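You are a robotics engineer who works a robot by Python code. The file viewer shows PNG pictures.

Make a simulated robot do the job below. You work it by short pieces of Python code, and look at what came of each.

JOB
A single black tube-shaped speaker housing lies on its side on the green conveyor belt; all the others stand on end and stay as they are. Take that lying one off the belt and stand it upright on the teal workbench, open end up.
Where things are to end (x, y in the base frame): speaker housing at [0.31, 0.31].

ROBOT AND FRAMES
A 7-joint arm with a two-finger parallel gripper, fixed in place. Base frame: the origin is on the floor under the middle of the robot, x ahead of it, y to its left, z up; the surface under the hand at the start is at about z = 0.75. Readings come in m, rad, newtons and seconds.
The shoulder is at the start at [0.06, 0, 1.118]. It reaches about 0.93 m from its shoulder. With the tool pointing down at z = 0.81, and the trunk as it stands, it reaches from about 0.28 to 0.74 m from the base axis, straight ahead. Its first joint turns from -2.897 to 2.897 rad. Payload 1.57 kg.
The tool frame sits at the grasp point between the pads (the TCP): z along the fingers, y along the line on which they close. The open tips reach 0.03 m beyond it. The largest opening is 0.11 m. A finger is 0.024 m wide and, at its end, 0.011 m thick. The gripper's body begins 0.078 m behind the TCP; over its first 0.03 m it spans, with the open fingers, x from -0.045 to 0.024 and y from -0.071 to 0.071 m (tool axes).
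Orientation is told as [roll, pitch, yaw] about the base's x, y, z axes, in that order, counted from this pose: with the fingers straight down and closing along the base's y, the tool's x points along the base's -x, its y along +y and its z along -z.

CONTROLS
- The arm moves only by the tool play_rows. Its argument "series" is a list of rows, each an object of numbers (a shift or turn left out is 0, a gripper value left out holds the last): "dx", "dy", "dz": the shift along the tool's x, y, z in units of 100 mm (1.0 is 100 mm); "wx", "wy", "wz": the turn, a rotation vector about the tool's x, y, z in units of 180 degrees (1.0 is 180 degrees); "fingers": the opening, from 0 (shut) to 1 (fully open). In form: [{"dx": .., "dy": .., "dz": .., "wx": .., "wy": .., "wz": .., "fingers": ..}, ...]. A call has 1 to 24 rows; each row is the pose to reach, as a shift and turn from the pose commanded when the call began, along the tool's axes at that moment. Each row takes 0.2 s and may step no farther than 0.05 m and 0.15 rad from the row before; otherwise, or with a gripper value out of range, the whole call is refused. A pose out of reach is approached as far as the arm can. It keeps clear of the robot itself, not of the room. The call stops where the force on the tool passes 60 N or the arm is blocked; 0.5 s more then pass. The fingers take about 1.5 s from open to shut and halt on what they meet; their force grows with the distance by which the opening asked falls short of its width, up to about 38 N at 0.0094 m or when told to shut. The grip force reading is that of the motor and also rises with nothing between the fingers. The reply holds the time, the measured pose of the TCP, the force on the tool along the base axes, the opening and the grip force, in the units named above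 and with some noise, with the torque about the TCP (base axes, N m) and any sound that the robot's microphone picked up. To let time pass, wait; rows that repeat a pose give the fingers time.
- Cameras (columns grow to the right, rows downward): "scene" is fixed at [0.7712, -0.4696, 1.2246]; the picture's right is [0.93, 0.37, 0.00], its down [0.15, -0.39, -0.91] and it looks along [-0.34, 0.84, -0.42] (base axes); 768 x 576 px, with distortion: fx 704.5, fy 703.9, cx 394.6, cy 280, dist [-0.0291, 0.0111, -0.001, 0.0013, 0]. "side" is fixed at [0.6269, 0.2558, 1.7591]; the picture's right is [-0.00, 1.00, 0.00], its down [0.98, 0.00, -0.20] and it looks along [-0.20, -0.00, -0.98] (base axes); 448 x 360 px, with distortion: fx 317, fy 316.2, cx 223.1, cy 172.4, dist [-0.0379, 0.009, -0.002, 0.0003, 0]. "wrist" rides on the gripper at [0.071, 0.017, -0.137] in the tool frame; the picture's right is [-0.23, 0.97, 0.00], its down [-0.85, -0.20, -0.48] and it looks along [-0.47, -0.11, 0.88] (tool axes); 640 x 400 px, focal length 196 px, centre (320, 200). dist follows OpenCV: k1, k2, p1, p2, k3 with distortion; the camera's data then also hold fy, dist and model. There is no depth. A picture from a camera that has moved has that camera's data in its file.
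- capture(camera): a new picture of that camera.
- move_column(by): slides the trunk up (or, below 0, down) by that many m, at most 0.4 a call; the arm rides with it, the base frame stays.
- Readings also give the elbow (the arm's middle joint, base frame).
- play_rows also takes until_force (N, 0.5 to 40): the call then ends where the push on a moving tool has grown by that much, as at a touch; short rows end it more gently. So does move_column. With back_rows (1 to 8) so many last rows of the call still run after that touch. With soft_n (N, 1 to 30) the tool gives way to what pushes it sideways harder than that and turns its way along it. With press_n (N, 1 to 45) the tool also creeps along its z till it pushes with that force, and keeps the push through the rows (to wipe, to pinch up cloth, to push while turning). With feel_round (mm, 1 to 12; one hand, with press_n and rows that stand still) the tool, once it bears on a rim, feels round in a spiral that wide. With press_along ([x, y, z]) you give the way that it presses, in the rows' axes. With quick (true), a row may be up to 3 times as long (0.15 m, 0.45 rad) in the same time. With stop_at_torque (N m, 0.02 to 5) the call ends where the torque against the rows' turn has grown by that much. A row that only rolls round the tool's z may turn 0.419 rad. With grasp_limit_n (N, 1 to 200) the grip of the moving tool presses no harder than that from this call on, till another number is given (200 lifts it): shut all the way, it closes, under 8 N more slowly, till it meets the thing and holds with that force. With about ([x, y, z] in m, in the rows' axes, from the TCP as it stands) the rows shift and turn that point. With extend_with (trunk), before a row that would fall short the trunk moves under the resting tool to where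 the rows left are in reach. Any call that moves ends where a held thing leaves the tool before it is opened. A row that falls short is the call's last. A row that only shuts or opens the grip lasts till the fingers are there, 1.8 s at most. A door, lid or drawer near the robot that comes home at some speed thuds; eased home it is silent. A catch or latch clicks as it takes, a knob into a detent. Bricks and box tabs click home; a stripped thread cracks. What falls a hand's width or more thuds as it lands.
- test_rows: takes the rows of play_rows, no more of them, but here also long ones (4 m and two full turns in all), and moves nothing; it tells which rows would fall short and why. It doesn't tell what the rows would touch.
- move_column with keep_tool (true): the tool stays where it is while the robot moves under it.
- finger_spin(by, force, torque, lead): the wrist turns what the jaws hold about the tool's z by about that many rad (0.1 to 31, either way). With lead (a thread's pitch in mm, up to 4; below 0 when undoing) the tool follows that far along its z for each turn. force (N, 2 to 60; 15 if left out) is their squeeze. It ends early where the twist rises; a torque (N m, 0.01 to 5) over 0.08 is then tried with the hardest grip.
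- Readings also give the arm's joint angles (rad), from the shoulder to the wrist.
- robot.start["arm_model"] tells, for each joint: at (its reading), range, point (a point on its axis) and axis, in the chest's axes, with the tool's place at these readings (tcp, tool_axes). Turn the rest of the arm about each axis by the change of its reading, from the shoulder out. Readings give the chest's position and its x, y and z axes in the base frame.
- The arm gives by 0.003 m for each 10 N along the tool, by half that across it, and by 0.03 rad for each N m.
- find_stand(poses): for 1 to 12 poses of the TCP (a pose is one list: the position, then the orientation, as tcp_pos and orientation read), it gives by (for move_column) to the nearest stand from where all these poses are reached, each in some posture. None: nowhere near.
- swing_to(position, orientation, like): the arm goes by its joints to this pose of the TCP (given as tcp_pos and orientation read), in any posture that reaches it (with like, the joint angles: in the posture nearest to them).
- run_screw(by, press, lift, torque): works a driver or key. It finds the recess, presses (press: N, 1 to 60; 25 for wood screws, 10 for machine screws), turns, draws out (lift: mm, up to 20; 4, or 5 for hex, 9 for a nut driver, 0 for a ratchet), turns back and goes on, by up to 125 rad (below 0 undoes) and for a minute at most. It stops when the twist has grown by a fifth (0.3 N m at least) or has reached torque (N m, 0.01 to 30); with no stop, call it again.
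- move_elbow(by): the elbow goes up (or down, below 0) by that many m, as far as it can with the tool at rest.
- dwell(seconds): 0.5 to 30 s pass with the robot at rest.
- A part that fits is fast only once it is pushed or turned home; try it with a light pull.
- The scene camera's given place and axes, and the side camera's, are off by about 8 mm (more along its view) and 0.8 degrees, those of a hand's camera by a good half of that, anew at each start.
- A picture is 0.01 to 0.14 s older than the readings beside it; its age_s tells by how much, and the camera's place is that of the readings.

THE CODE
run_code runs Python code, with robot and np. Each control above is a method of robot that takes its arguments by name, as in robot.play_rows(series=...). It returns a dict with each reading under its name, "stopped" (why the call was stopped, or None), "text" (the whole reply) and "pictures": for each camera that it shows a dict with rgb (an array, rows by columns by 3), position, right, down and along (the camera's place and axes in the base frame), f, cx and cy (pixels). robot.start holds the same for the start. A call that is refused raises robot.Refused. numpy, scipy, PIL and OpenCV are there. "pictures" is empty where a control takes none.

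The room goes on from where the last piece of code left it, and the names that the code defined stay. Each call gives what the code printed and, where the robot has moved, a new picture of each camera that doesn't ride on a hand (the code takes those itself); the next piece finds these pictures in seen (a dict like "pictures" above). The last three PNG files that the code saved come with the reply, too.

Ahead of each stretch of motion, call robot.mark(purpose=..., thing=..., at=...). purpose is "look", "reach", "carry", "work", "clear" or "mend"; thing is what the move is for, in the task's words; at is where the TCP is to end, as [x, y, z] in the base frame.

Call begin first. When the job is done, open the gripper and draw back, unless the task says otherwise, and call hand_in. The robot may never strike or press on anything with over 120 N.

Request:
begin()

```text
The code runs in /workdir/runs/start0.
time: 0.0
tcp_pos: [0.2495, 0.4723, 0.9502]
orientation: [0.001, -0.001, -0.001]
contact_force: [0.2, -1.6, -0.4]
moment: [0.01, -0.04, 0.01]
grip_width: 0.1099
gripper_force: 0.1
joint angles: [-1.189, 0.29, 0.431, 1.414, 0.0, 1.007, 1.189]
elbow: [0.1266, 0.1627, 1.3618]
trunk travel left (down, up): [-0.525, 0.065]
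chest position: [0.0, 0.0002, 1.1175]
chest axes: [[1.0, -0.0002, 0.0], [0.0002, 1.0, -0.0002], [0.0, 0.0002, 1.0]]
at 0 s; pictures: scene, side
```

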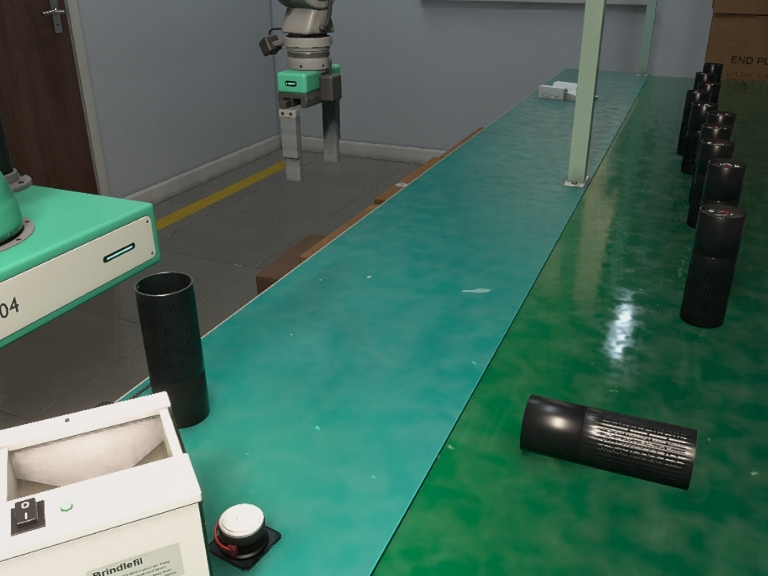

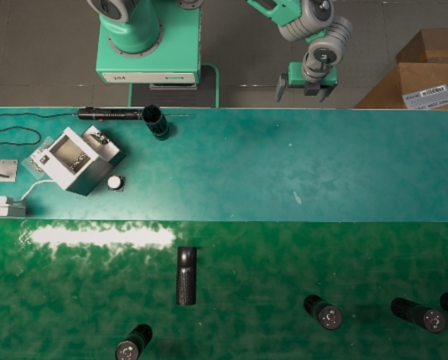

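```python
import numpy as np, cv2
from PIL import Image
st=robot.start
print({k:v for k,v in st.items() if k not in('pictures',)})
for c,p in st['pictures'].items():
    print(c,{k:(v if k!='rgb' else v.shape) for k,v in p.items()})
sc=st['pictures']['scene'];sd=st['pictures']['side']
Image.fromarray(sc['rgb']).crop((490,370,730,520)).resize((1440,900),Image.LANCZOS).save('a.png')
Image.fromarray(sd['rgb']).crop((140,225,240,325)).resize((1000,1000),Image.LANCZOS).save('b.png')
w=robot.capture(camera='wrist')
print(w.keys())
wp=w['pictures']['wrist']
print({k:(v if k!='rgb' else v.shape) for k,v in wp.items()})
Image.fromarray(wp['rgb']).resize((1280,800),Image.LANCZOS).save('c.png')
```

```text
{'stopped': None, 'text': 'time: 0.0\ntcp_pos: [0.2495, 0.4723, 0.9502]\norientation: [0.001, -0.001, -0.001]\ncontact_force: [0.2, -1.6, -0.4]\nmoment: [0.01, -0.04, 0.01]\ngrip_width: 0.1099\ngripper_force: 0.1\njoint angles: [-1.189, 0.29, 0.431, 1.414, 0.0, 1.007, 1.189]\nelbow: [0.1266, 0.1627, 1.3618]\ntrunk travel left (down, up): [-0.525, 0.065]\nchest position: [0.0, 0.0002, 1.1175]\nchest axes: [[1.0, -0.0002, 0.0], [0.0002, 1.0, -0.0002], [0.0, 0.0002, 1.0]]', 'time': 0.0, 'tcp_pos': [0.2495, 0.4723, 0.9502], 'orientation': [0.001, -0.001, -0.001], 'contact_force': [0.2, -1.6, -0.4], 'moment': [0.01, -0.04, 0.01], 'grip_width': 0.1099, 'gripper_force': 0.1, 'joint angles': [-1.189, 0.29, 0.431, 1.414, 0.0, 1.007, 1.189], 'elbow': [0.1266, 0.1627, 1.3618], 'trunk travel left (down, up)': [-0.525, 0.065], 'chest position': [0.0, 0.0002, 1.1175], 'chest axes': [[1.0, -0.0002, 0.0], [0.0002, 1.0, -0.0002], [0.0, 0.0002, 1.0]], 'arm_model': {'at': [-1.18892, 0.28955, 0.43197, 1.41354, 0.0, 1.00653, 1.18909], 'range': [[-2.86234, 2.86234], [-1.46608, 2.05949], [-0.45379, 1.65806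], [0.03491, 2.56563], [-1.46608, 1.46608], [-2.00713, 2.00713], [-3.00197, 3.00197]], 'point': [[0.06, -0.0002, -0.164], [0.06, -0.0002, 0.0001], [0.0767, 0.0412, 0.15], [0.1255, 0.1629, 0.2429], [0.2252, 0.411, 0.1177], [0.2495, 0.4716, 0.0764], [0.2495, 0.4716, 0.0064]], 'axis': [[0.0, 0.0002, -1.0], [-0.928, 0.3726, 0.0001], [-0.928, 0.3726, 0.0001], [-0.928, 0.3726, 0.0001], [-0.1993, -0.4961, -0.8451], [-0.928, 0.3726, 0.0001], [0.0, 0.0002, -1.0]], 'slides': [False, False, False, False, False, False, False], 'tcp': [0.2495, 0.4717, -0.1666], 'tool_axes': [[-1.0, 0.0002, 0.0], [0.0002, 1.0, 0.0002], [0.0, 0.0002, -1.0]]}}
scene {'position': array([ 0.7712, -0.4696,  1.2246]), 'right': array([0.9295, 0.3688, 0.    ]), 'down': array([ 0.1542, -0.3886, -0.9084]), 'along': array([-0.335 ,  0.8444, -0.4181]), 'f': 704.5, 'cx': 394.6, 'cy': 280.0, 'fy': 703.9, 'dist': array([-0.0291,  0.0111, -0.001 ,  0.0013,  0.    ]), 'model': 'radial', 'age_s': 0.07, 'rgb': (576, 768, 3)}
wrist {'position': array([0.1786, 0.489 , 1.0881]), 'right': array([2.282e-01, 9.737e-01, 9.000e-04]), 'down': array([ 0.8548, -0.2007,  0.4785]), 'along': array([ 0.4661, -0.1084, -0.8781]), 'f': 195.8, 'cx': 320.0, 'cy': 200.0, 'age_s': 0.041, 'rgb': (400, 640, 3)}
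side {'position': array([0.6269, 0.2558, 1.7591]), 'right': array([-0.0016,  1.    ,  0.    ]), 'down': array([ 0.9796,  0.0016, -0.2008]), 'along': array([-2.008e-01, -3.000e-04, -9.796e-01]), 'f': 317.0, 'cx': 223.1, 'cy': 172.4, 'fy': 316.2, 'dist': array([-0.0379,  0.009 , -0.002 ,  0.0003,  0.    ]), 'model': 'radial', 'age_s': 0.083, 'rgb': (360, 448, 3)}
dict_keys(['stopped', 'text', 'taken', 'pictures'])
{'position': array([0.1786, 0.489 , 1.0881]), 'right': array([2.282e-01, 9.737e-01, 9.000e-04]), 'down': array([ 0.8548, -0.2007,  0.4785]), 'along': array([ 0.4661, -0.1084, -0.8781]), 'f': 195.8, 'cx': 320.0, 'cy': 200.0, 'age_s': 0.041, 'rgb': (400, 640, 3)}
at 0 s; pictures: a.png, b.png, c.png
```

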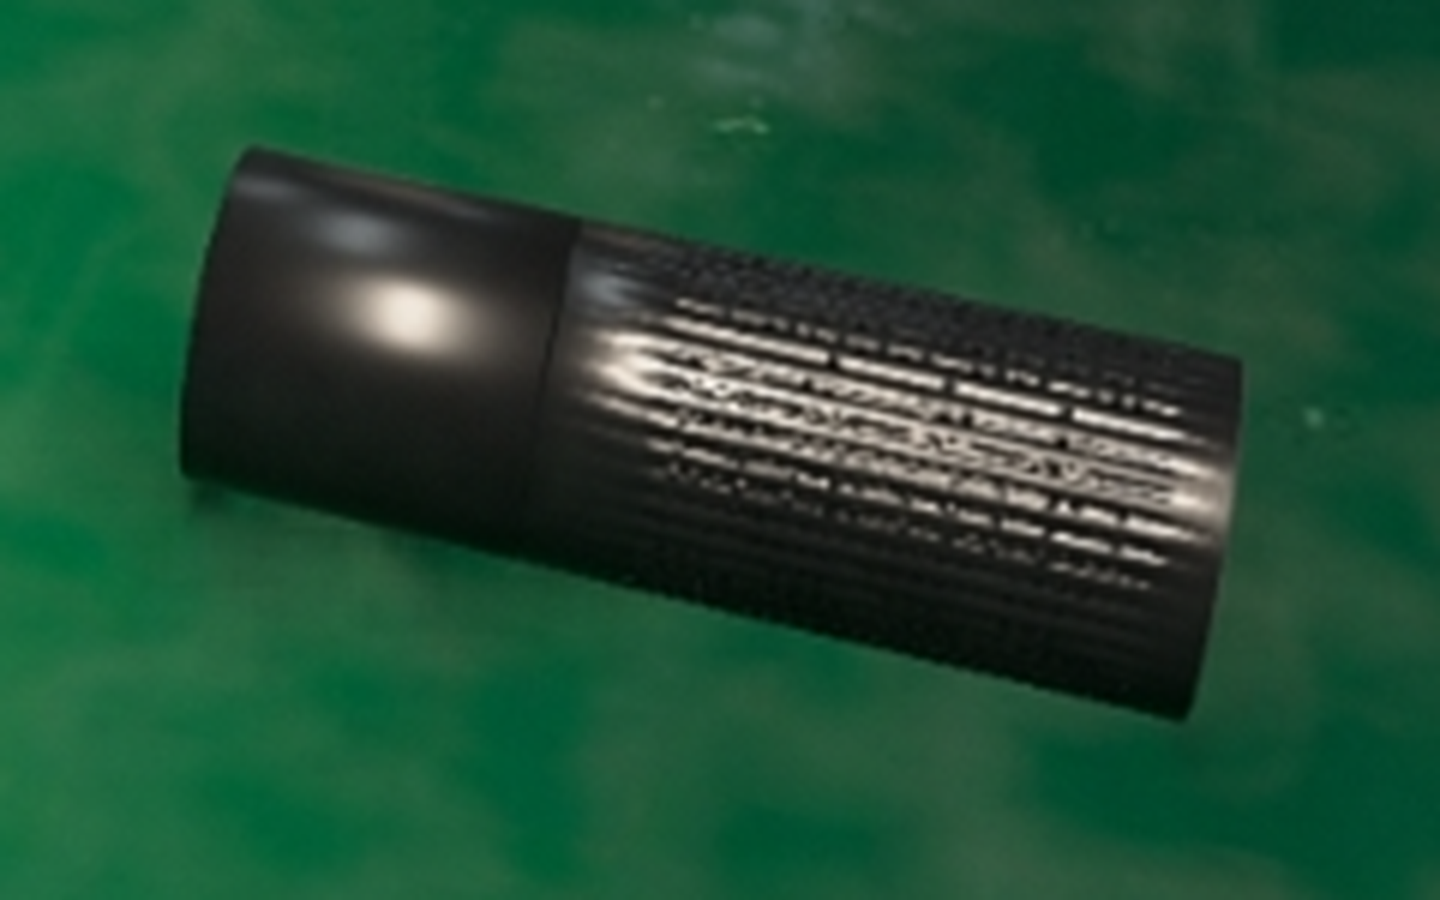

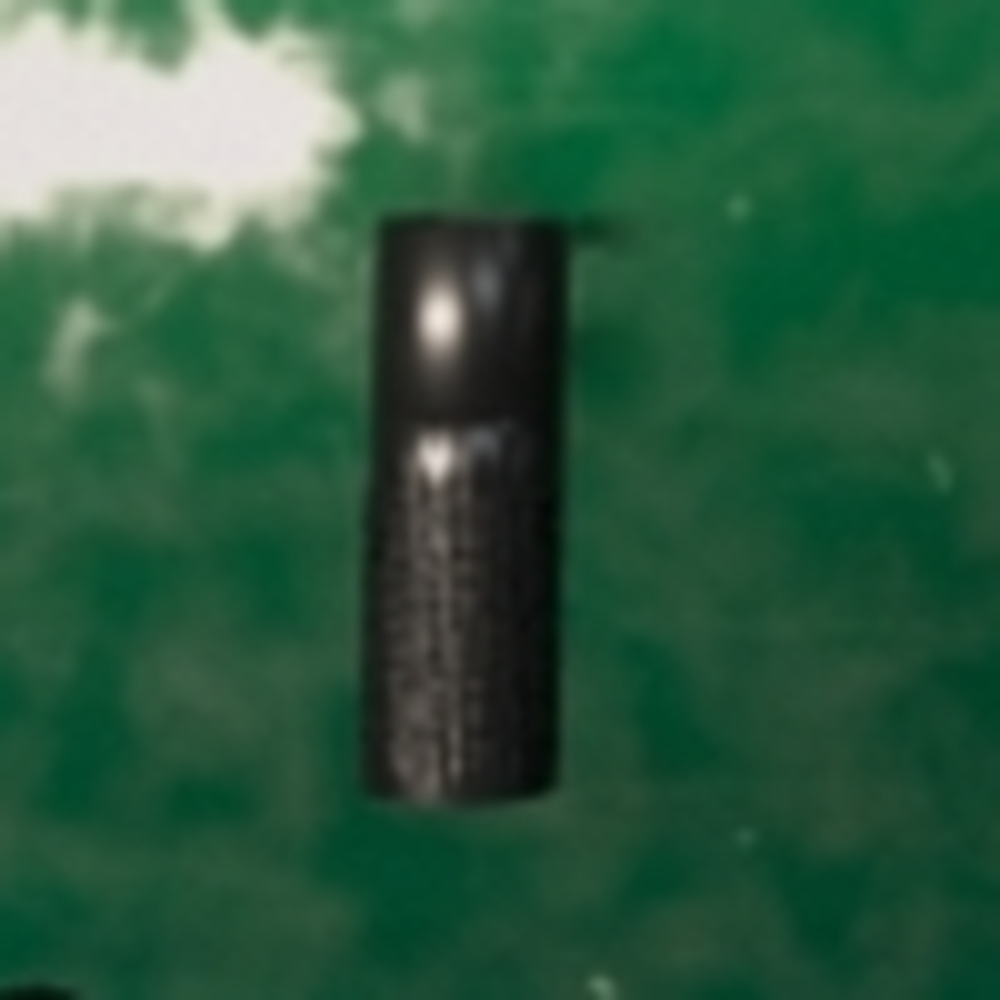

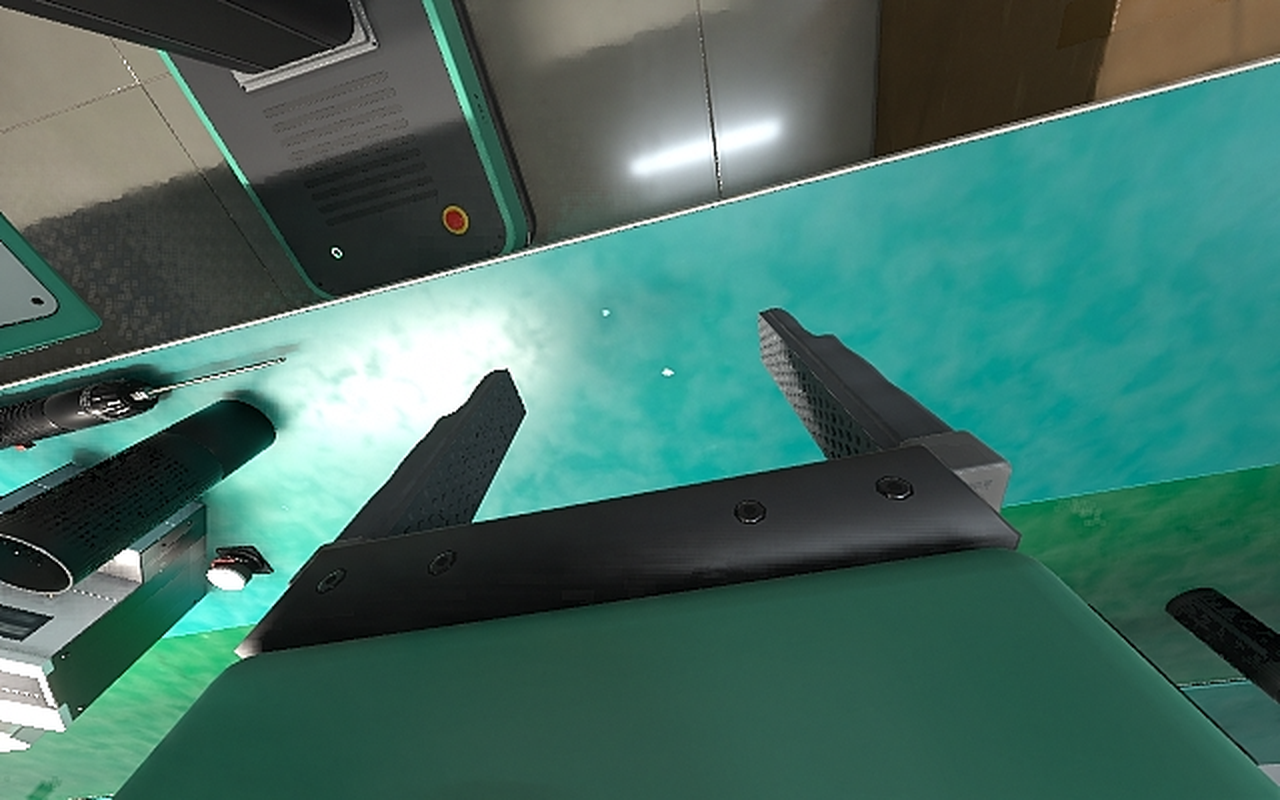

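```python
def ray(p,uv):
    K=np.array([[p['f'],0,p['cx']],[0,p.get('fy',p['f']),p['cy']],[0,0,1]])
    d=np.array(p.get('dist',np.zeros(5)),float)
    n=cv2.undistortPoints(np.array([[uv]],float),K,d)[0,0]
    v=n[0]*p['right']+n[1]*p['down']+p['along']
    return np.array(p['position']),v/np.linalg.norm(v)
def onz(p,uv,z):
    o,v=ray(p,uv); return o+v*(z-o[2])/v[2]
def proj(p,X):
    X=np.atleast_2d(X)-p['position']
    c=np.stack([X@p['right'],X@p['down'],X@p['along']],1)
    K=np.array([[p['f'],0,p['cx']],[0,p.get('fy',p['f']),p['cy']],[0,0,1]])
    d=np.array(p.get('dist',np.zeros(5)),float)
    return cv2.projectPoints(c.astype(float),np.zeros(3),np.zeros(3),K,d)[0][:,0]
def tri(*ps):
    A=np.zeros((3,3));b=np.zeros(3)
    rs=[ray(p,uv) for p,uv in ps]
    for o,v in rs:
        M=np.eye(3)-np.outer(v,v);A+=M;b+=M@o
    X=np.linalg.solve(A,b)
    return X,[np.linalg.norm(np.cross(X-o,v)) for o,v in rs]
print('near end',tri((sc,(526.5,422)),(sd,(187.5,247.5))))
print('far end',tri((sc,(692.5,460)),(sd,(186,304))))
print('white speck',tri((sc,(477,291)),(sd,(297,197))))
for uv in [(187.5,247.5),(186,304)]: print(onz(sd,uv,0.78))
for uv in [(526.5,422),(692.5,460)]: print(onz(sc,uv,0.78))
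print('bench tube top',tri((sc,(163.5,284)),(sd,(151,114))))
print('tcp',proj(sc,[0.2495,0.4723,0.9502]),proj(sd,[0.2495,0.4723,0.9502]))
print('target',proj(sc,[0.31,0.31,0.75]),proj(sd,[0.31,0.31,0.75]))
Image.fromarray(sc['rgb']).crop((640,40,768,340)).resize((512,1200),Image.LANCZOS).save('a.png')
Image.fromarray(sc['rgb']).crop((100,250,260,450)).resize((960,1200),Image.LANCZOS).save('b.png')
Image.fromarray(sd['rgb']).resize((1344,1080),Image.LANCZOS).save('c.png')
```

```text
near end (array([0.66670548, 0.14950755, 0.77728155]), [np.float64(0.00835810114871308), np.float64(0.008358101148713208)])
far end (array([0.83082666, 0.14713674, 0.77646313]), [np.float64(0.00886745453673855), np.float64(0.008867454536738621)])
white speck (array([0.51318737, 0.49473343, 0.75123898]), [np.float64(0.012727302239050267), np.float64(0.012727302239050178)])
[0.65836889 0.14845585 0.78      ]
[0.82108905 0.1474519  0.78      ]
[0.67551117 0.14725872 0.78      ]
[0.83924466 0.14485685 0.78      ]
bench tube top (array([0.29401607, 0.0561678 , 0.91709112]), [np.float64(0.008451588308743775), np.float64(0.00845158830874368)])
tcp [[305.44303577 152.18435864]] [[302.12774947  97.20192146]]
target [[296.38250147 319.65573886]] [[239.5831608  140.01976158]]
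at 0 s; pictures: a.png, b.png, c.png
```

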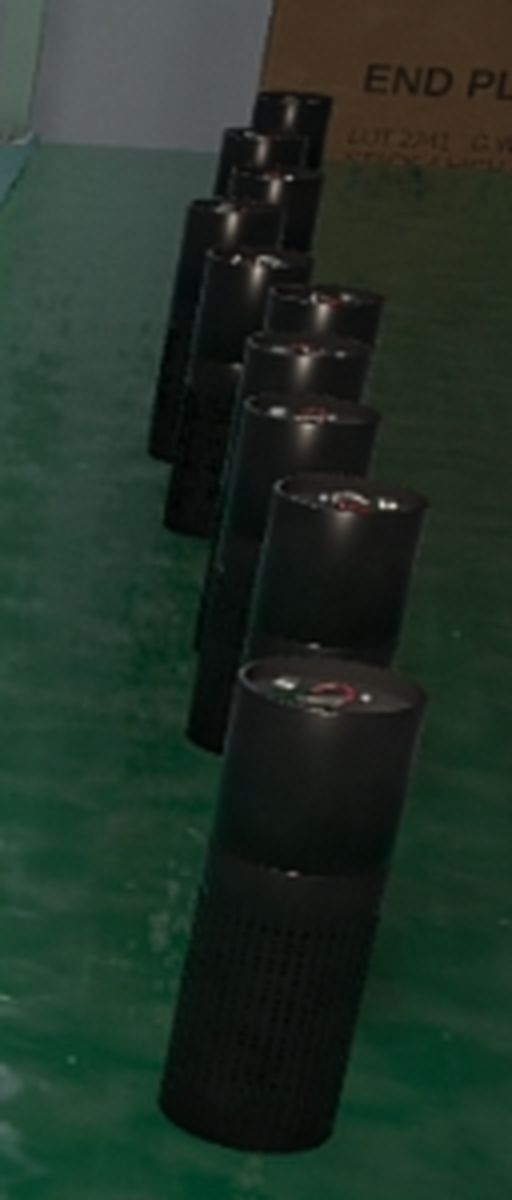

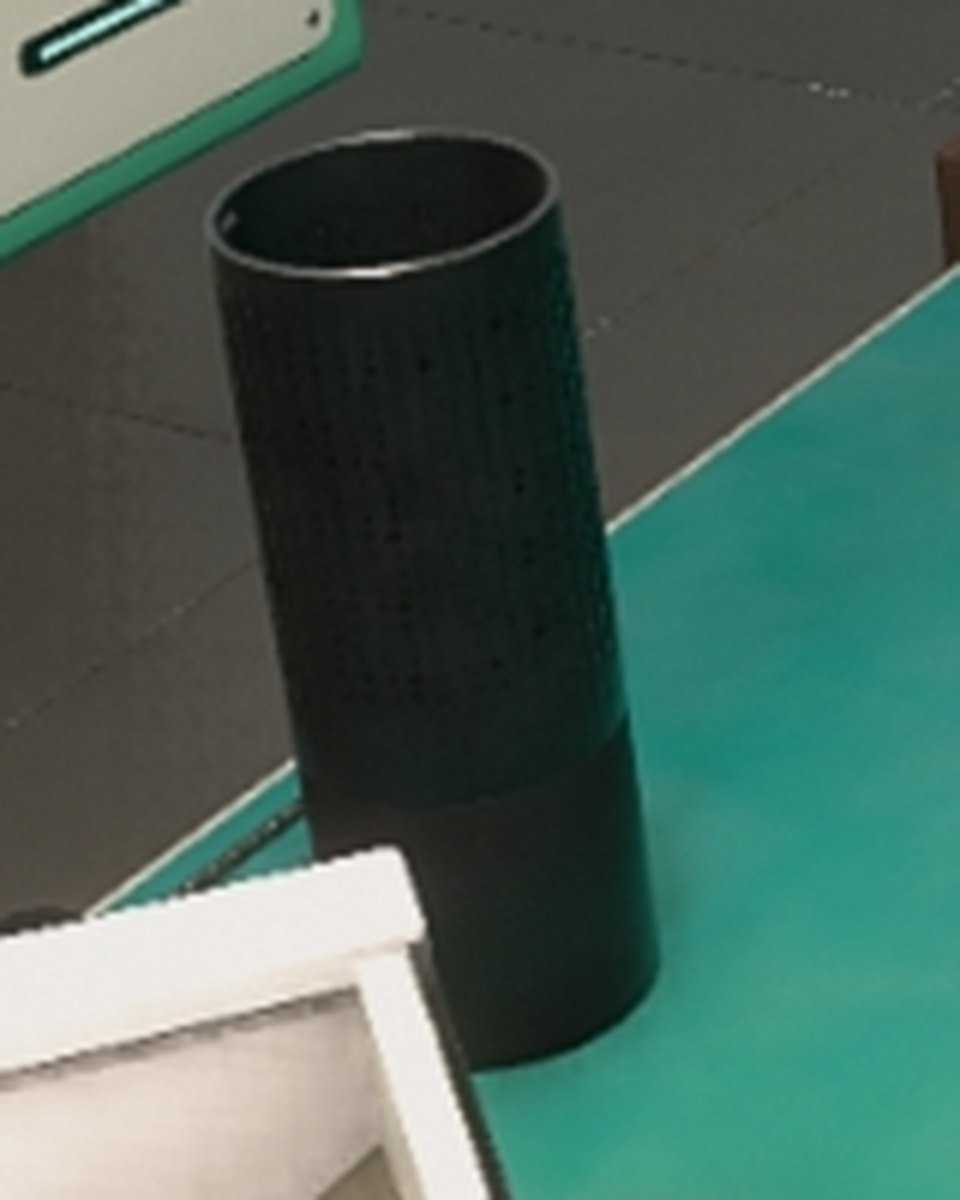

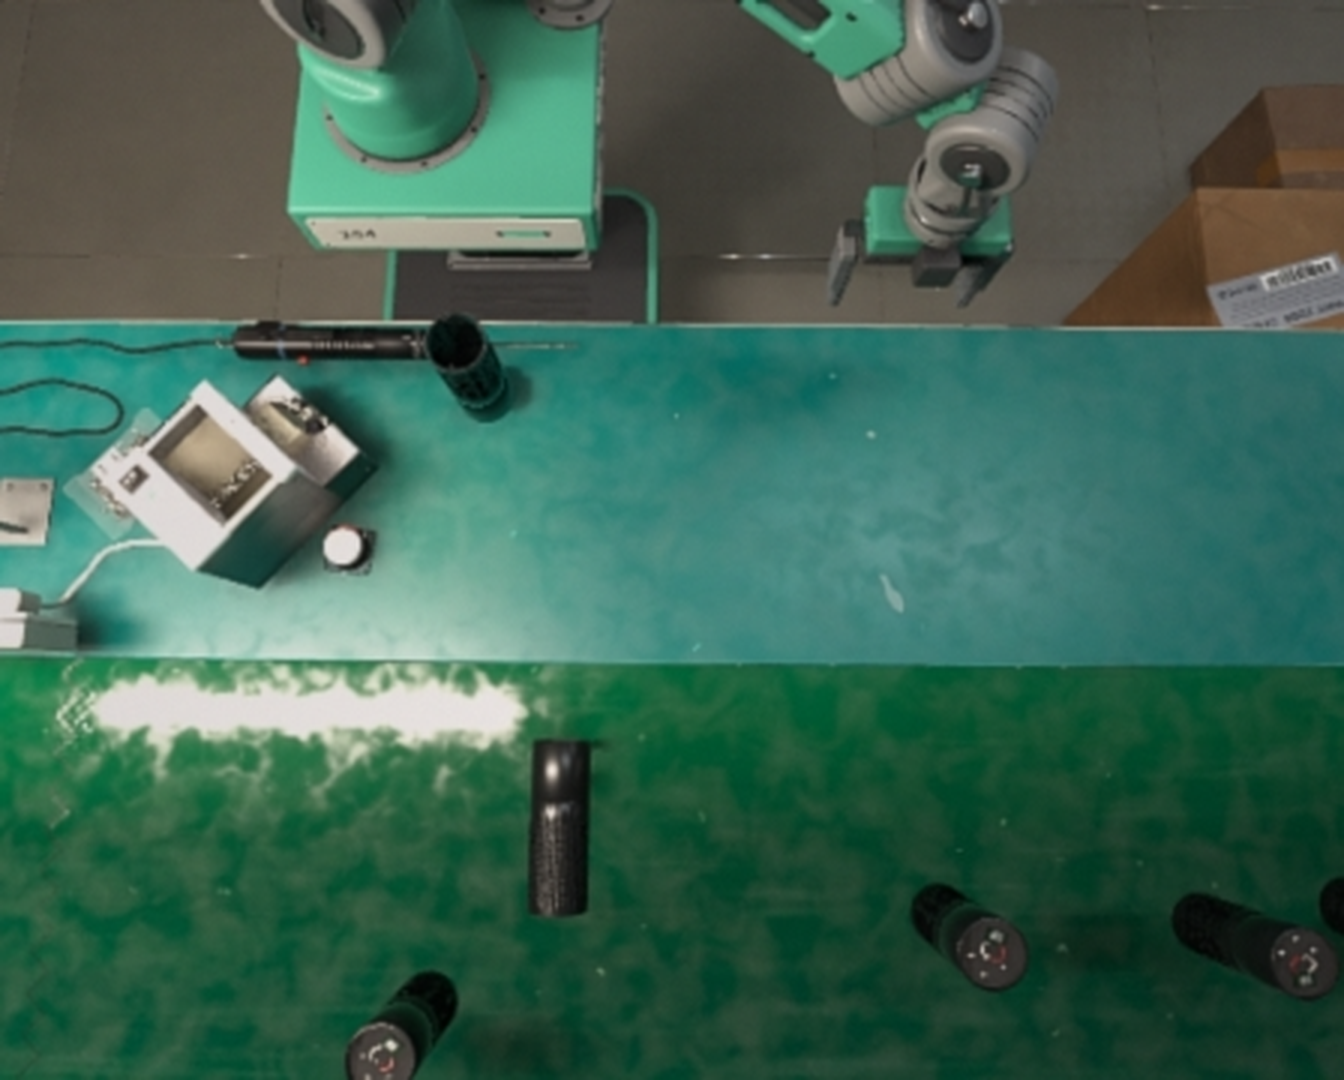

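```python
from scipy.spatial.transform import Rotation as Ro, Slerp
from scipy.optimize import least_squares
am=st['arm_model']
q0=np.array(am['at']);rng=np.array(am['range']);PT=np.array(am['point']);AX=np.array(am['axis']);AX/=np.linalg.norm(AX,axis=1)[:,None]
R0=np.array([[-1,0,0],[0,1,0],[0,0,-1.]])
def fk(q,chest=1.1175,allp=False):
    R=np.eye(3);t=np.zeros(3);pts=[]
    for i in range(7):
        pts.append(R@PT[i]+t+[0,0,chest])
        Ri=Ro.from_rotvec(AX[i]*(q[i]-q0[i])).as_matrix()
        t=R@(PT[i]-Ri@PT[i])+t;R=R@Ri
    p=R@np.array(am['tcp'])+t+[0,0,chest]
    return (p,R@R0,np.array(pts)) if allp else (p,R@R0)
def ik(p,R,qi,chest=1.1175,w=0.002):
    def f(q):
        pp,RR=fk(q,chest)
        return np.r_[pp-p,0.3*Ro.from_matrix(RR@R.T).as_rotvec(),w*(q-qi)]
    s=least_squares(f,np.clip(qi,rng[:,0]+1e-3,rng[:,1]-1e-3),bounds=(rng[:,0],rng[:,1]))
    return s.x,np.linalg.norm(s.fun[:6])
def ori2R(o): return Ro.from_euler('xyz',o).as_matrix()@R0
def R2ori(R): return Ro.from_matrix(R@R0.T).as_euler('xyz')
def Rz(a): return Ro.from_euler('z',a,degrees=True).as_matrix()
def Ry(a): return Ro.from_euler('y',a,degrees=True).as_matrix()
np.set_printoptions(precision=3,suppress=True,linewidth=160)
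print('edge',[onz(sd,uv,0.75) for uv in [(200,107.7),(240,108.3),(300,108.8)]],[onz(sc,uv,0.75) for uv in [(203,337),(300,266),(380,205)]],[onz(wp,uv,0.75) for uv in [(100,169),(360,101),(600,40)]])
print('box',[tri((sc,(256,278)),(sd,(355,108)))], onz(sd,(399,63),0.55))
for h,t in [(0.07,8),(0.085,12),(0.10,16),(0.11,20)]:
    Rg=Ry(-t)@Rz(180)@R0
    pg=np.array([0.667+h,0.148,0.777])
    q,e=ik(pg,Rg,np.array([-0.2,1.2,0.3,0.5,0,1.2,-2.9]))
    print('h,t',h,t,'z',Rg[:,2],q,round(e,4))
    for psi in [-30,-15,0,10,20,30]:
        Rp=Rz(psi)@Ry(-90)@Rg;pp=np.array([0.31,0.31,0.75+h])
        for qi in ([-1.5,0.3,0.8,1.8,1.0,-1.4,-2.8],[-1.5,0.3,0.8,1.8,-1.0,-1.4,-2.8],[-1.5,0.3,0.8,1.8,1.0,1.4,0],[-1.5,0.3,0.8,1.8,-1.0,1.4,0]):
            q,e=ik(pp,Rp,np.array(qi))
            if e<0.002: print('   psi',psi,q,'wrist',fk(q,allp=True)[2][5],'elbow',fk(q,allp=True)[2][3])
```

```text
edge [array([0.195, 0.177, 0.75 ]), array([0.197, 0.312, 0.75 ]), array([0.199, 0.516, 0.75 ])] [array([0.215, 0.217, 0.75 ]), array([0.222, 0.483, 0.75 ]), array([0.224, 0.828, 0.75 ])] [array([0.205, 0.074, 0.75 ]), array([0.203, 0.547, 0.75 ]), array([0.204, 0.875, 0.75 ])]
box [(array([0.049, 0.747, 0.58 ]), [np.float64(0.07937172193799953), np.float64(0.07937172193799925)])] [-0.097  1.002  0.55 ]
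h,t 0.07 8 z [ 0.139  0.    -0.99 ] [-0.234  1.261  0.286  0.436  0.063  1.022 -2.963] 0.0
h,t 0.085 12 z [ 0.208  0.    -0.978] [-0.237  1.253  0.303  0.434  0.084  0.946 -2.978] 0.0
h,t 0.1 16 z [ 0.276  0.    -0.961] [-0.24   1.252  0.318  0.427  0.102  0.87  -2.989] 0.0
h,t 0.11 20 z [ 0.342  0.    -0.94 ] [-0.244  1.212  0.366  0.447  0.116  0.773 -2.993] 0.0
at 0 s; pictures: none, as the robot has not moved
```

```python
rs=np.random.default_rng(0)
def sols(p,R,chest=1.1175,n=14):
    out=[]
    for k in range(n):
        qi=rs.uniform(rng[:,0],rng[:,1]);qi[0]=-np.arctan2(p[1],p[0]-0.06)
        q,e=ik(p,R,qi,chest,w=0.0005)
        if e<0.002 and not any(np.abs((q-o)[[0,4,5,6]]).max()<0.6 for o in out): out.append(q)
    return out
h,t=0.10,16
for yaw in (180,0):
  Rg=Ry(-t)@Rz(yaw)@R0
  for psi in [-90,-60,-30,0,15,30,45,60,90]:
    Rp=Rz(psi)@Ry(-90)@Rg;pp=np.array([0.31,0.31,0.75+h])
    for q in sols(pp,Rp,n=8):
        print(yaw,'psi',psi,q,'wrist',fk(q,allp=True)[2][5],'elbow',fk(q,allp=True)[2][3])
```

```text
180 psi 45 [-0.91   0.418  1.658  1.208 -0.285 -2.007  2.848] wrist [0.145 0.145 0.784] elbow [0.172 0.144 1.152]
0 psi 45 [-0.91   0.418  1.658  1.208 -0.283 -2.007 -0.292] wrist [0.146 0.145 0.784] elbow [0.172 0.144 1.152]
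0 psi 60 [2.767 1.959 0.797 1.724 0.731 0.456 2.982] wrist [0.193 0.108 0.783] elbow [-0.097 -0.062  0.899]
at 0 s; pictures: none, as the robot has not moved
```

```python
import time
t0=time.time()
for h,t in [(0.055,0),(0.07,5),(0.085,9),(0.10,14)]:
  Rg=Ry(-t)@Rz(180)@R0
  pg=np.array([0.667+h,0.148,0.777])
  r=robot.find_stand(poses=[list(pg)+list(R2ori(Rg))])
  print('h',h,'t',t,'grasp',r['text'])
  for yaw in (180,0):
    Rg=Ry(-t)@Rz(yaw)@R0
    line=[]
    for psi in [-60,-45,-30,-15,0,10,20,30,45,60]:
        Rp=Rz(psi)@Ry(-90)@Rg;pp=np.array([0.31,0.31,0.75+h])
        try:
            r=robot.find_stand(poses=[[float(v) for v in list(pp)+list(R2ori(Rp))]])
            line.append((psi,r.get('by')))
        except robot.Refused as e: line.append((psi,str(e)))
    print('  ',yaw,line,round(time.time()-t0))
print(r)
```

```text
h 0.055 t 0 grasp by: None
solution.py:74: UserWarning: Gimbal lock detected. Setting third angle to zero since it is not possible to uniquely determine all angles.
   180 [(-60, None), (-45, None), (-30, None), (-15, None), (0, None), (10, None), (20, -0.5), (30, -0.2), (45, -0.5), (60, None)] 1
   0 [(-60, None), (-45, None), (-30, None), (-15, None), (0, None), (10, None), (20, None), (30, -0.2), (45, -0.5), (60, None)] 3
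h 0.07 t 5 grasp by: None
   180 [(-60, None), (-45, None), (-30, None), (-15, None), (0, None), (10, None), (20, None), (30, -0.2), (45, -0.5), (60, None)] 4
   0 [(-60, None), (-45, None), (-30, None), (-15, None), (0, None), (10, None), (20, None), (30, -0.2), (45, -0.5), (60, None)] 5
h 0.085 t 9 grasp by: None
   180 [(-60, None), (-45, None), (-30, None), (-15, None), (0, None), (10, None), (20, None), (30, -0.2), (45, -0.5), (60, None)] 7
   0 [(-60, None), (-45, None), (-30, None), (-15, None), (0, None), (10, None), (20, -0.5), (30, -0.2), (45, -0.5), (60, None)] 8
h 0.1 t 14 grasp by: None
   180 [(-60, None), (-45, None), (-30, None), (-15, None), (0, None), (10, None), (20, -0.5), (30, -0.2), (45, -0.5), (60, -0.2)] 9
   0 [(-60, None), (-45, None), (-30, None), (-15, None), (0, None), (10, None), (20, -0.5), (30, -0.2), (45, -0.2), (60, -0.2)] 11
{'stopped': None, 'text': 'by: -0.2', 'by': -0.2, 'pictures': {}}
at 0 s; pictures: scene, side
```

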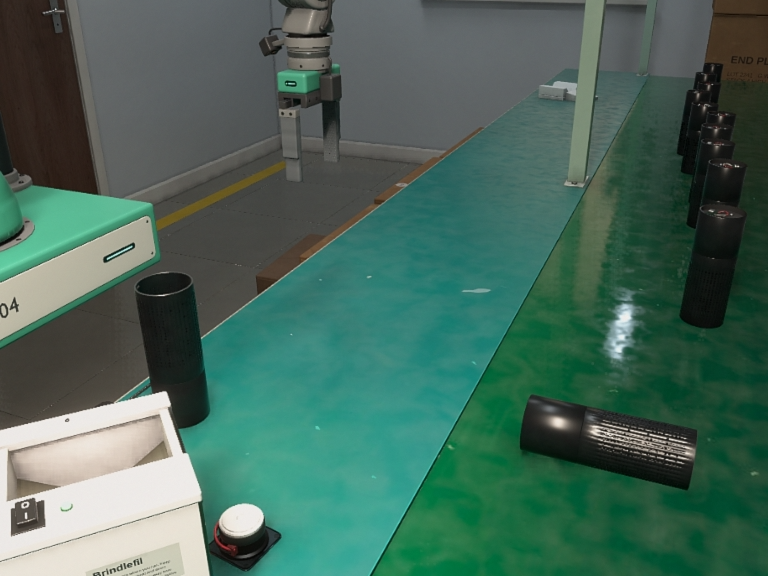

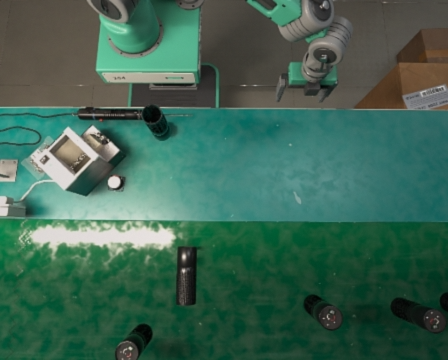

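```python
import warnings;warnings.filterwarnings('ignore')
def fs(*poses):
    return robot.find_stand(poses=[[float(v) for v in list(p)+list(R2ori(R))] for p,R in poses])['by']
for yaw in (0,180):
  for h in (0.04,0.07,0.10):
    print(yaw,h,[(t,fs((np.array([0.667+h,0.148,0.777]),Ry(-t)@Rz(yaw)@R0))) for t in (-5,0,5,10,15,20,30)])
h,t=0.085,12
for yaw in (180,0):
 for ch in (1.0175,0.9175,0.82):
  for psi in (15,25,35,45):
    Rg=Ry(-t)@Rz(yaw)@R0
    Rp=Rz(psi)@Ry(-90)@Rg;pp=np.array([0.31,0.31,0.75+h])
    for q in sols(pp,Rp,chest=ch,n=6):
        P=fk(q,ch,allp=True)[2]
        print(yaw,ch,'psi',psi,q,'j6',P[5],'j5',P[4],'elbow',P[3],'j3',P[2])
```

```text
0 0.04 [(-5, None), (0, None), (5, -0.1), (10, -0.1), (15, -0.1), (20, -0.1), (30, -0.1)]
0 0.07 [(-5, None), (0, None), (5, None), (10, -0.1), (15, -0.1), (20, -0.1), (30, -0.1)]
0 0.1 [(-5, None), (0, None), (5, None), (10, None), (15, None), (20, -0.1), (30, -0.1)]
180 0.04 [(-5, None), (0, None), (5, -0.1), (10, -0.1), (15, -0.1), (20, -0.1), (30, -0.1)]
180 0.07 [(-5, None), (0, None), (5, None), (10, -0.1), (15, -0.1), (20, -0.1), (30, -0.1)]
180 0.1 [(-5, None), (0, None), (5, None), (10, None), (15, None), (20, -0.1), (30, -0.1)]
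180 1.0175 psi 35 [-0.94   0.052  1.56   1.608 -0.848 -2.007  2.271] j6 [0.115 0.174 0.784] j5 [0.164 0.143 0.835] elbow [0.156 0.131 1.13 ] j3 [0.065 0.006 1.174]
180 1.0175 psi 45 [-0.911  0.272  1.173  1.905 -0.296 -2.006  2.846] j6 [0.142 0.142 0.784] j5 [0.169 0.14  0.857] elbow [0.184 0.159 1.151] j3 [0.086 0.033 1.168]
180 1.0175 psi 45 [ 1.826  1.061  1.658  1.661 -0.596  0.492  0.189] j6 [0.142 0.142 0.784] j5 [0.085 0.095 0.805] elbow [ 0.018 -0.162  0.936] j3 [ 0.026 -0.132  1.094]
180 0.9175 psi 35 [-0.865 -0.384  1.471  1.948 -1.161 -1.842  1.941] j6 [0.115 0.174 0.784] j5 [0.167 0.125 0.815] elbow [0.123 0.074 1.102] j3 [ 0.022 -0.045  1.063]
180 0.9175 psi 45 [-0.701 -0.844  1.631  2.066 -0.81  -1.457  2.353] j6 [0.142 0.142 0.784] j5 [0.166 0.089 0.836] elbow [0.075 0.013 1.106] j3 [-0.029 -0.076  1.022]
180 0.82 psi 35 [-1.698 -1.131  1.599  2.061  1.466 -0.514 -2.159] j6 [0.115 0.174 0.784] j5 [0.04  0.159 0.791] elbow [ 0.065 -0.038  1.009] j3 [ 0.078 -0.141  0.887]
180 0.82 psi 35 [ 1.511  2.059  1.067  2.314 -1.013 -0.187 -0.616] j6 [0.115 0.174 0.784] j5 [0.052 0.139 0.757] elbow [ 0.066 -0.103  0.59 ] j3 [ 0.068 -0.138  0.747]
180 0.82 psi 35 [-0.829 -0.327  0.956  2.321 -1.466 -1.786  1.632] j6 [0.115 0.174 0.784] j5 [0.171 0.121 0.792] elbow [0.109 0.053 1.073] j3 [ 0.026 -0.037  0.968]
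180 0.82 psi 45 [-0.693 -0.397  0.681  2.566 -0.832 -1.449  2.333] j6 [0.142 0.142 0.784] j5 [0.167 0.088 0.834] elbow [0.075 0.012 1.104] j3 [ 0.014 -0.039  0.964]
180 0.82 psi 45 [-1.536 -0.772  1.281  2.255  1.466 -0.835 -1.903] j6 [0.142 0.142 0.784] j5 [0.065 0.142 0.792] elbow [ 0.06  -0.001  1.051] j3 [ 0.056 -0.109  0.932]
0 1.0175 psi 35 [-0.94   0.054  1.557  1.61  -0.845 -2.007 -0.867] j6 [0.115 0.174 0.784] j5 [0.164 0.143 0.836] elbow [0.156 0.132 1.131] j3 [0.065 0.007 1.174]
0 1.0175 psi 45 [-0.911  0.274  1.171  1.906 -0.293 -2.007 -0.294] j6 [0.142 0.142 0.784] j5 [0.169 0.14  0.857] elbow [0.184 0.159 1.151] j3 [0.086 0.033 1.168]
0 0.9175 psi 35 [-0.94   0.083  0.892  2.246 -0.845 -2.007 -0.867] j6 [0.115 0.174 0.784] j5 [0.164 0.143 0.836] elbow [0.156 0.132 1.131] j3 [0.068 0.01  1.073]
0 0.9175 psi 45 [-0.906  0.371  0.383  2.566 -0.303 -1.977 -0.305] j6 [0.142 0.142 0.784] j5 [0.168 0.138 0.857] elbow [0.178 0.15  1.152] j3 [0.095 0.044 1.063]
0 0.82 psi 35 [-1.698 -1.129  1.597  2.062  1.466 -0.515  0.984] j6 [0.115 0.174 0.784] j5 [0.04  0.159 0.791] elbow [ 0.065 -0.038  1.01 ] j3 [ 0.078 -0.14   0.887]
0 0.82 psi 45 [-0.634 -0.494  0.852  2.481 -1.023 -1.397 -0.985] j6 [0.142 0.142 0.784] j5 [0.171 0.082 0.823] elbow [0.072 0.009 1.091] j3 [ 0.    -0.044  0.958]
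0 0.82 psi 45 [-1.52  -0.989  1.355  2.262  1.309 -0.825  1.035] j6 [0.142 0.142 0.784] j5 [0.067 0.136 0.802] elbow [ 0.058 -0.04   1.039] j3 [ 0.053 -0.131  0.906]
at 0 s; pictures: scene, side
```

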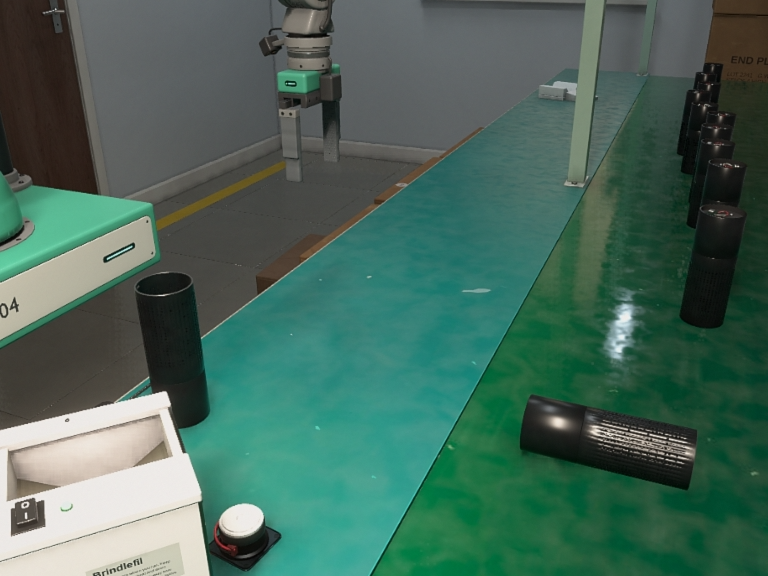

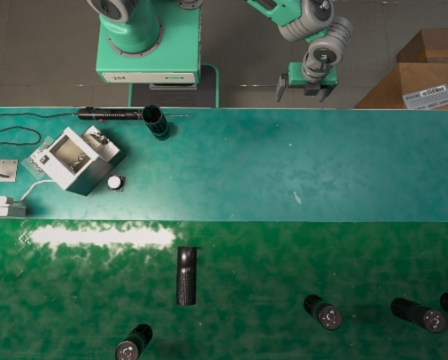

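```python
cmd=[np.array([0.2495,0.4723,0.9502]),R0.copy()]
def mkrows(poses,base=None):
    p0,Rb=base or cmd
    rows=[]
    for P in poses:
        d=Rb.T@(P[0]-p0)/0.1; w=Ro.from_matrix(Rb.T@P[1]).as_rotvec()/np.pi
        r=dict(dx=d[0],dy=d[1],dz=d[2],wx=w[0],wy=w[1],wz=w[2])
        if len(P)>2 and P[2] is not None: r['fingers']=P[2]
        rows.append({k:float(v) for k,v in r.items()})
    return rows
def T(phi,t): return Rz(phi)@Ry(-t)@R0
pg=np.array([0.765,0.148,0.786])
for phi,pl in [(0,(0.36,0.31)),(-20,(0.38,0.29)),(0,(0.40,0.31)),(20,(0.38,0.33))]:
    Rg=T(0,25)
    L=np.array([pl[0],pl[1],0.786]);F=np.array([0.31,0.31,0.853])
    poses=[(pg-0.1*Rg[:,2],Rg),(pg,Rg),(pg+[-0.03,0,0.06],Rg),(L+[0,0,0.05],T(phi,25)),(L,T(phi,25)),(L,T(phi,-10)),(L,T(phi,-45)),(L+[0,0,0.06],T(phi,-30)),(F+[0.02,0,0.03],T(phi,10)),(F+[0,0,0.02],T(phi,45)),(F,T(phi,45)),(F-0.1*T(phi,45)[:,2],T(phi,45))]
    r=robot.test_rows(series=mkrows(poses));print(phi,pl,r['text'])
    q=q0.copy()
    for P in poses:
        q,e=ik(P[0],P[1],q);print('    ',q,round(e,4),fk(q,allp=True)[2][5])
```

```text
0 (0.36, 0.31) every row is in reach
     [-0.276  0.686  0.406  1.088  0.135  0.536  0.183] 0.0 [0.62  0.148 1.097]
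     [-0.257  1.057  0.315  0.814  0.125  0.529  0.17 ] 0.0 [0.662 0.148 1.006]
     [-0.27   0.798  0.373  1.029  0.13   0.516  0.182] 0.0 [0.632 0.148 1.066]
     [-1.085  0.168  0.595  1.885  0.397  0.259  0.937] 0.0 [0.257 0.31  1.056]
     [-1.084  0.296  0.645  1.812  0.388  0.161  0.977] 0.0 [0.257 0.31  1.006]
     [-0.711  0.492  0.494  1.564 -0.151  0.719  0.804] 0.0 [0.402 0.31  1.025]
     [-0.445  1.446 -0.16   1.064 -1.424  1.257  1.743] 0.001 [0.531 0.309 0.958]
     [-0.549  0.879 -0.076  1.619 -0.615  1.102  1.05 ] 0.0001 [0.482 0.31  1.056]
     [-0.97   0.355 -0.031  2.196  0.165  0.517  0.881] 0.0 [0.288 0.31  1.122]
     [-1.497  0.455  0.122  2.29   0.793  0.142  1.324] 0.0 [0.138 0.31  1.045]
     [-1.496  0.513  0.143  2.261  0.788  0.106  1.359] 0.0 [0.138 0.31  1.025]
     [-1.736  0.304  0.072  2.373  0.853  0.388  1.393] 0.0 [0.067 0.31  1.096]
-20 (0.38, 0.29) every row is in reach
     [-0.276  0.686  0.406  1.088  0.135  0.536  0.183] 0.0 [0.62  0.148 1.097]
     [-0.257  1.057  0.315  0.814  0.125  0.529  0.17 ] 0.0 [0.662 0.148 1.006]
     [-0.27   0.798  0.373  1.029  0.13   0.516  0.182] 0.0 [0.632 0.148 1.066]
     [-1.058  0.233  0.596  1.777  0.473  0.416  1.187] 0.0 [0.284 0.325 1.056]
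     [-1.055  0.355  0.639  1.709  0.456  0.327  1.231] 0.0 [0.283 0.325 1.006]
     [-0.623  0.453  0.536  1.572 -0.184  0.671  1.08 ] 0.0 [0.42  0.275 1.025]
     [-0.319  1.105  0.187  1.194 -1.1    1.057  1.551] 0.0001 [0.541 0.231 0.958]
     [-0.424  0.664  0.265  1.52  -0.673  0.976  1.285] 0.0 [0.494 0.248 1.056]
     [-0.994  0.211  0.294  1.971  0.209  0.615  1.218] 0.0 [0.29  0.324 1.122]
     [-1.492  0.42   0.379  1.924  0.874  0.477  1.442] 0.0 [0.149 0.369 1.045]
     [-1.49   0.468  0.397  1.899  0.859  0.45   1.475] 0.0 [0.148 0.369 1.025]
     [-1.677  0.356  0.316  1.92   0.964  0.687  1.436] 0.0 [0.082 0.393 1.096]
0 (0.4, 0.31) would fall short: row 7 (row 7: the arm can't take that pose from this posture; short by 0.0 m and 0.105 rad; another posture of the arm reaches the last pose; with extend_with the robot looks for a place from which the rows are in reach)
     [-0.276  0.686  0.406  1.088  0.135  0.536  0.183] 0.0 [0.62  0.148 1.097]
     [-0.257  1.057  0.315  0.814  0.125  0.529  0.17 ] 0.0 [0.662 0.148 1.006]
     [-0.27   0.798  0.373  1.029  0.13   0.516  0.182] 0.0 [0.632 0.148 1.066]
     [-0.99   0.218  0.588  1.803  0.375  0.263  0.842] 0.0 [0.297 0.31  1.056]
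     [-0.989  0.342  0.633  1.734  0.366  0.17   0.878] 0.0 [0.297 0.31  1.006]
     [-0.658  0.575  0.463  1.453 -0.151  0.784  0.758] 0.0 [0.442 0.31  1.025]
     [-0.411  1.515 -0.23   1.    -1.466  1.275  1.778] 0.0222 [0.55  0.297 0.966]
     [-0.458  1.473 -0.454  1.122 -1.466  1.353  1.853] 0.0262 [0.548 0.326 1.052]
     [-0.8    1.427 -0.454  0.908 -1.466  1.717  2.319] 0.1798 [0.425 0.486 1.141]
     [-1.008  1.988 -0.454  0.035 -1.466  2.007  2.579] 0.2499 [0.316 0.55  1.061]
     [-1.017  2.021 -0.454  0.035 -1.466  2.007  2.605] 0.2473 [0.31  0.55  1.041]
     [-1.145  1.952 -0.454  0.035 -1.466  2.007  2.676] 0.2832 [0.239 0.581 1.082]
20 (0.38, 0.33) would fall short: row 7, 8 (row 7: the arm can't take that pose from this posture; short by 0.0 m and 0.14 rad; another posture of the arm reaches the last pose; with extend_with the robot looks for a place from which the rows are in reach)
     [-0.276  0.686  0.406  1.088  0.135  0.536  0.183] 0.0 [0.62  0.148 1.097]
     [-0.257  1.057  0.315  0.814  0.125  0.529  0.17 ] 0.0 [0.662 0.148 1.006]
     [-0.27   0.798  0.373  1.029  0.13   0.516  0.182] 0.0 [0.632 0.148 1.066]
     [-0.974  0.168  0.585  1.887  0.252  0.137  0.545] 0.0 [0.284 0.295 1.056]
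     [-0.974  0.295  0.635  1.814  0.25   0.035  0.57 ] 0.0 [0.284 0.295 1.006]
     [-0.749  0.603  0.431  1.448 -0.099  0.818  0.467] 0.0 [0.42  0.344 1.025]
     [-0.561  1.428 -0.231  1.118 -1.154  1.415  1.315] 0.0349 [0.511 0.367 0.97 ]
     [-0.576  1.476 -0.454  1.11  -1.466  1.46   1.659] 0.0142 [0.507 0.382 1.054]
     [-0.769  1.427 -0.454  0.893 -1.466  1.666  1.919] 0.1882 [0.44  0.475 1.146]
     [-1.027  1.945 -0.454  0.035 -1.466  2.007  2.27 ] 0.2762 [0.306 0.556 1.086]
     [-1.035  1.978 -0.454  0.035 -1.466  2.007  2.292] 0.2757 [0.301 0.557 1.066]
     [-1.131  1.909 -0.454  0.035 -1.466  2.007  2.343] 0.3189 [0.248 0.579 1.108]
at 0 s; pictures: scene, side
```

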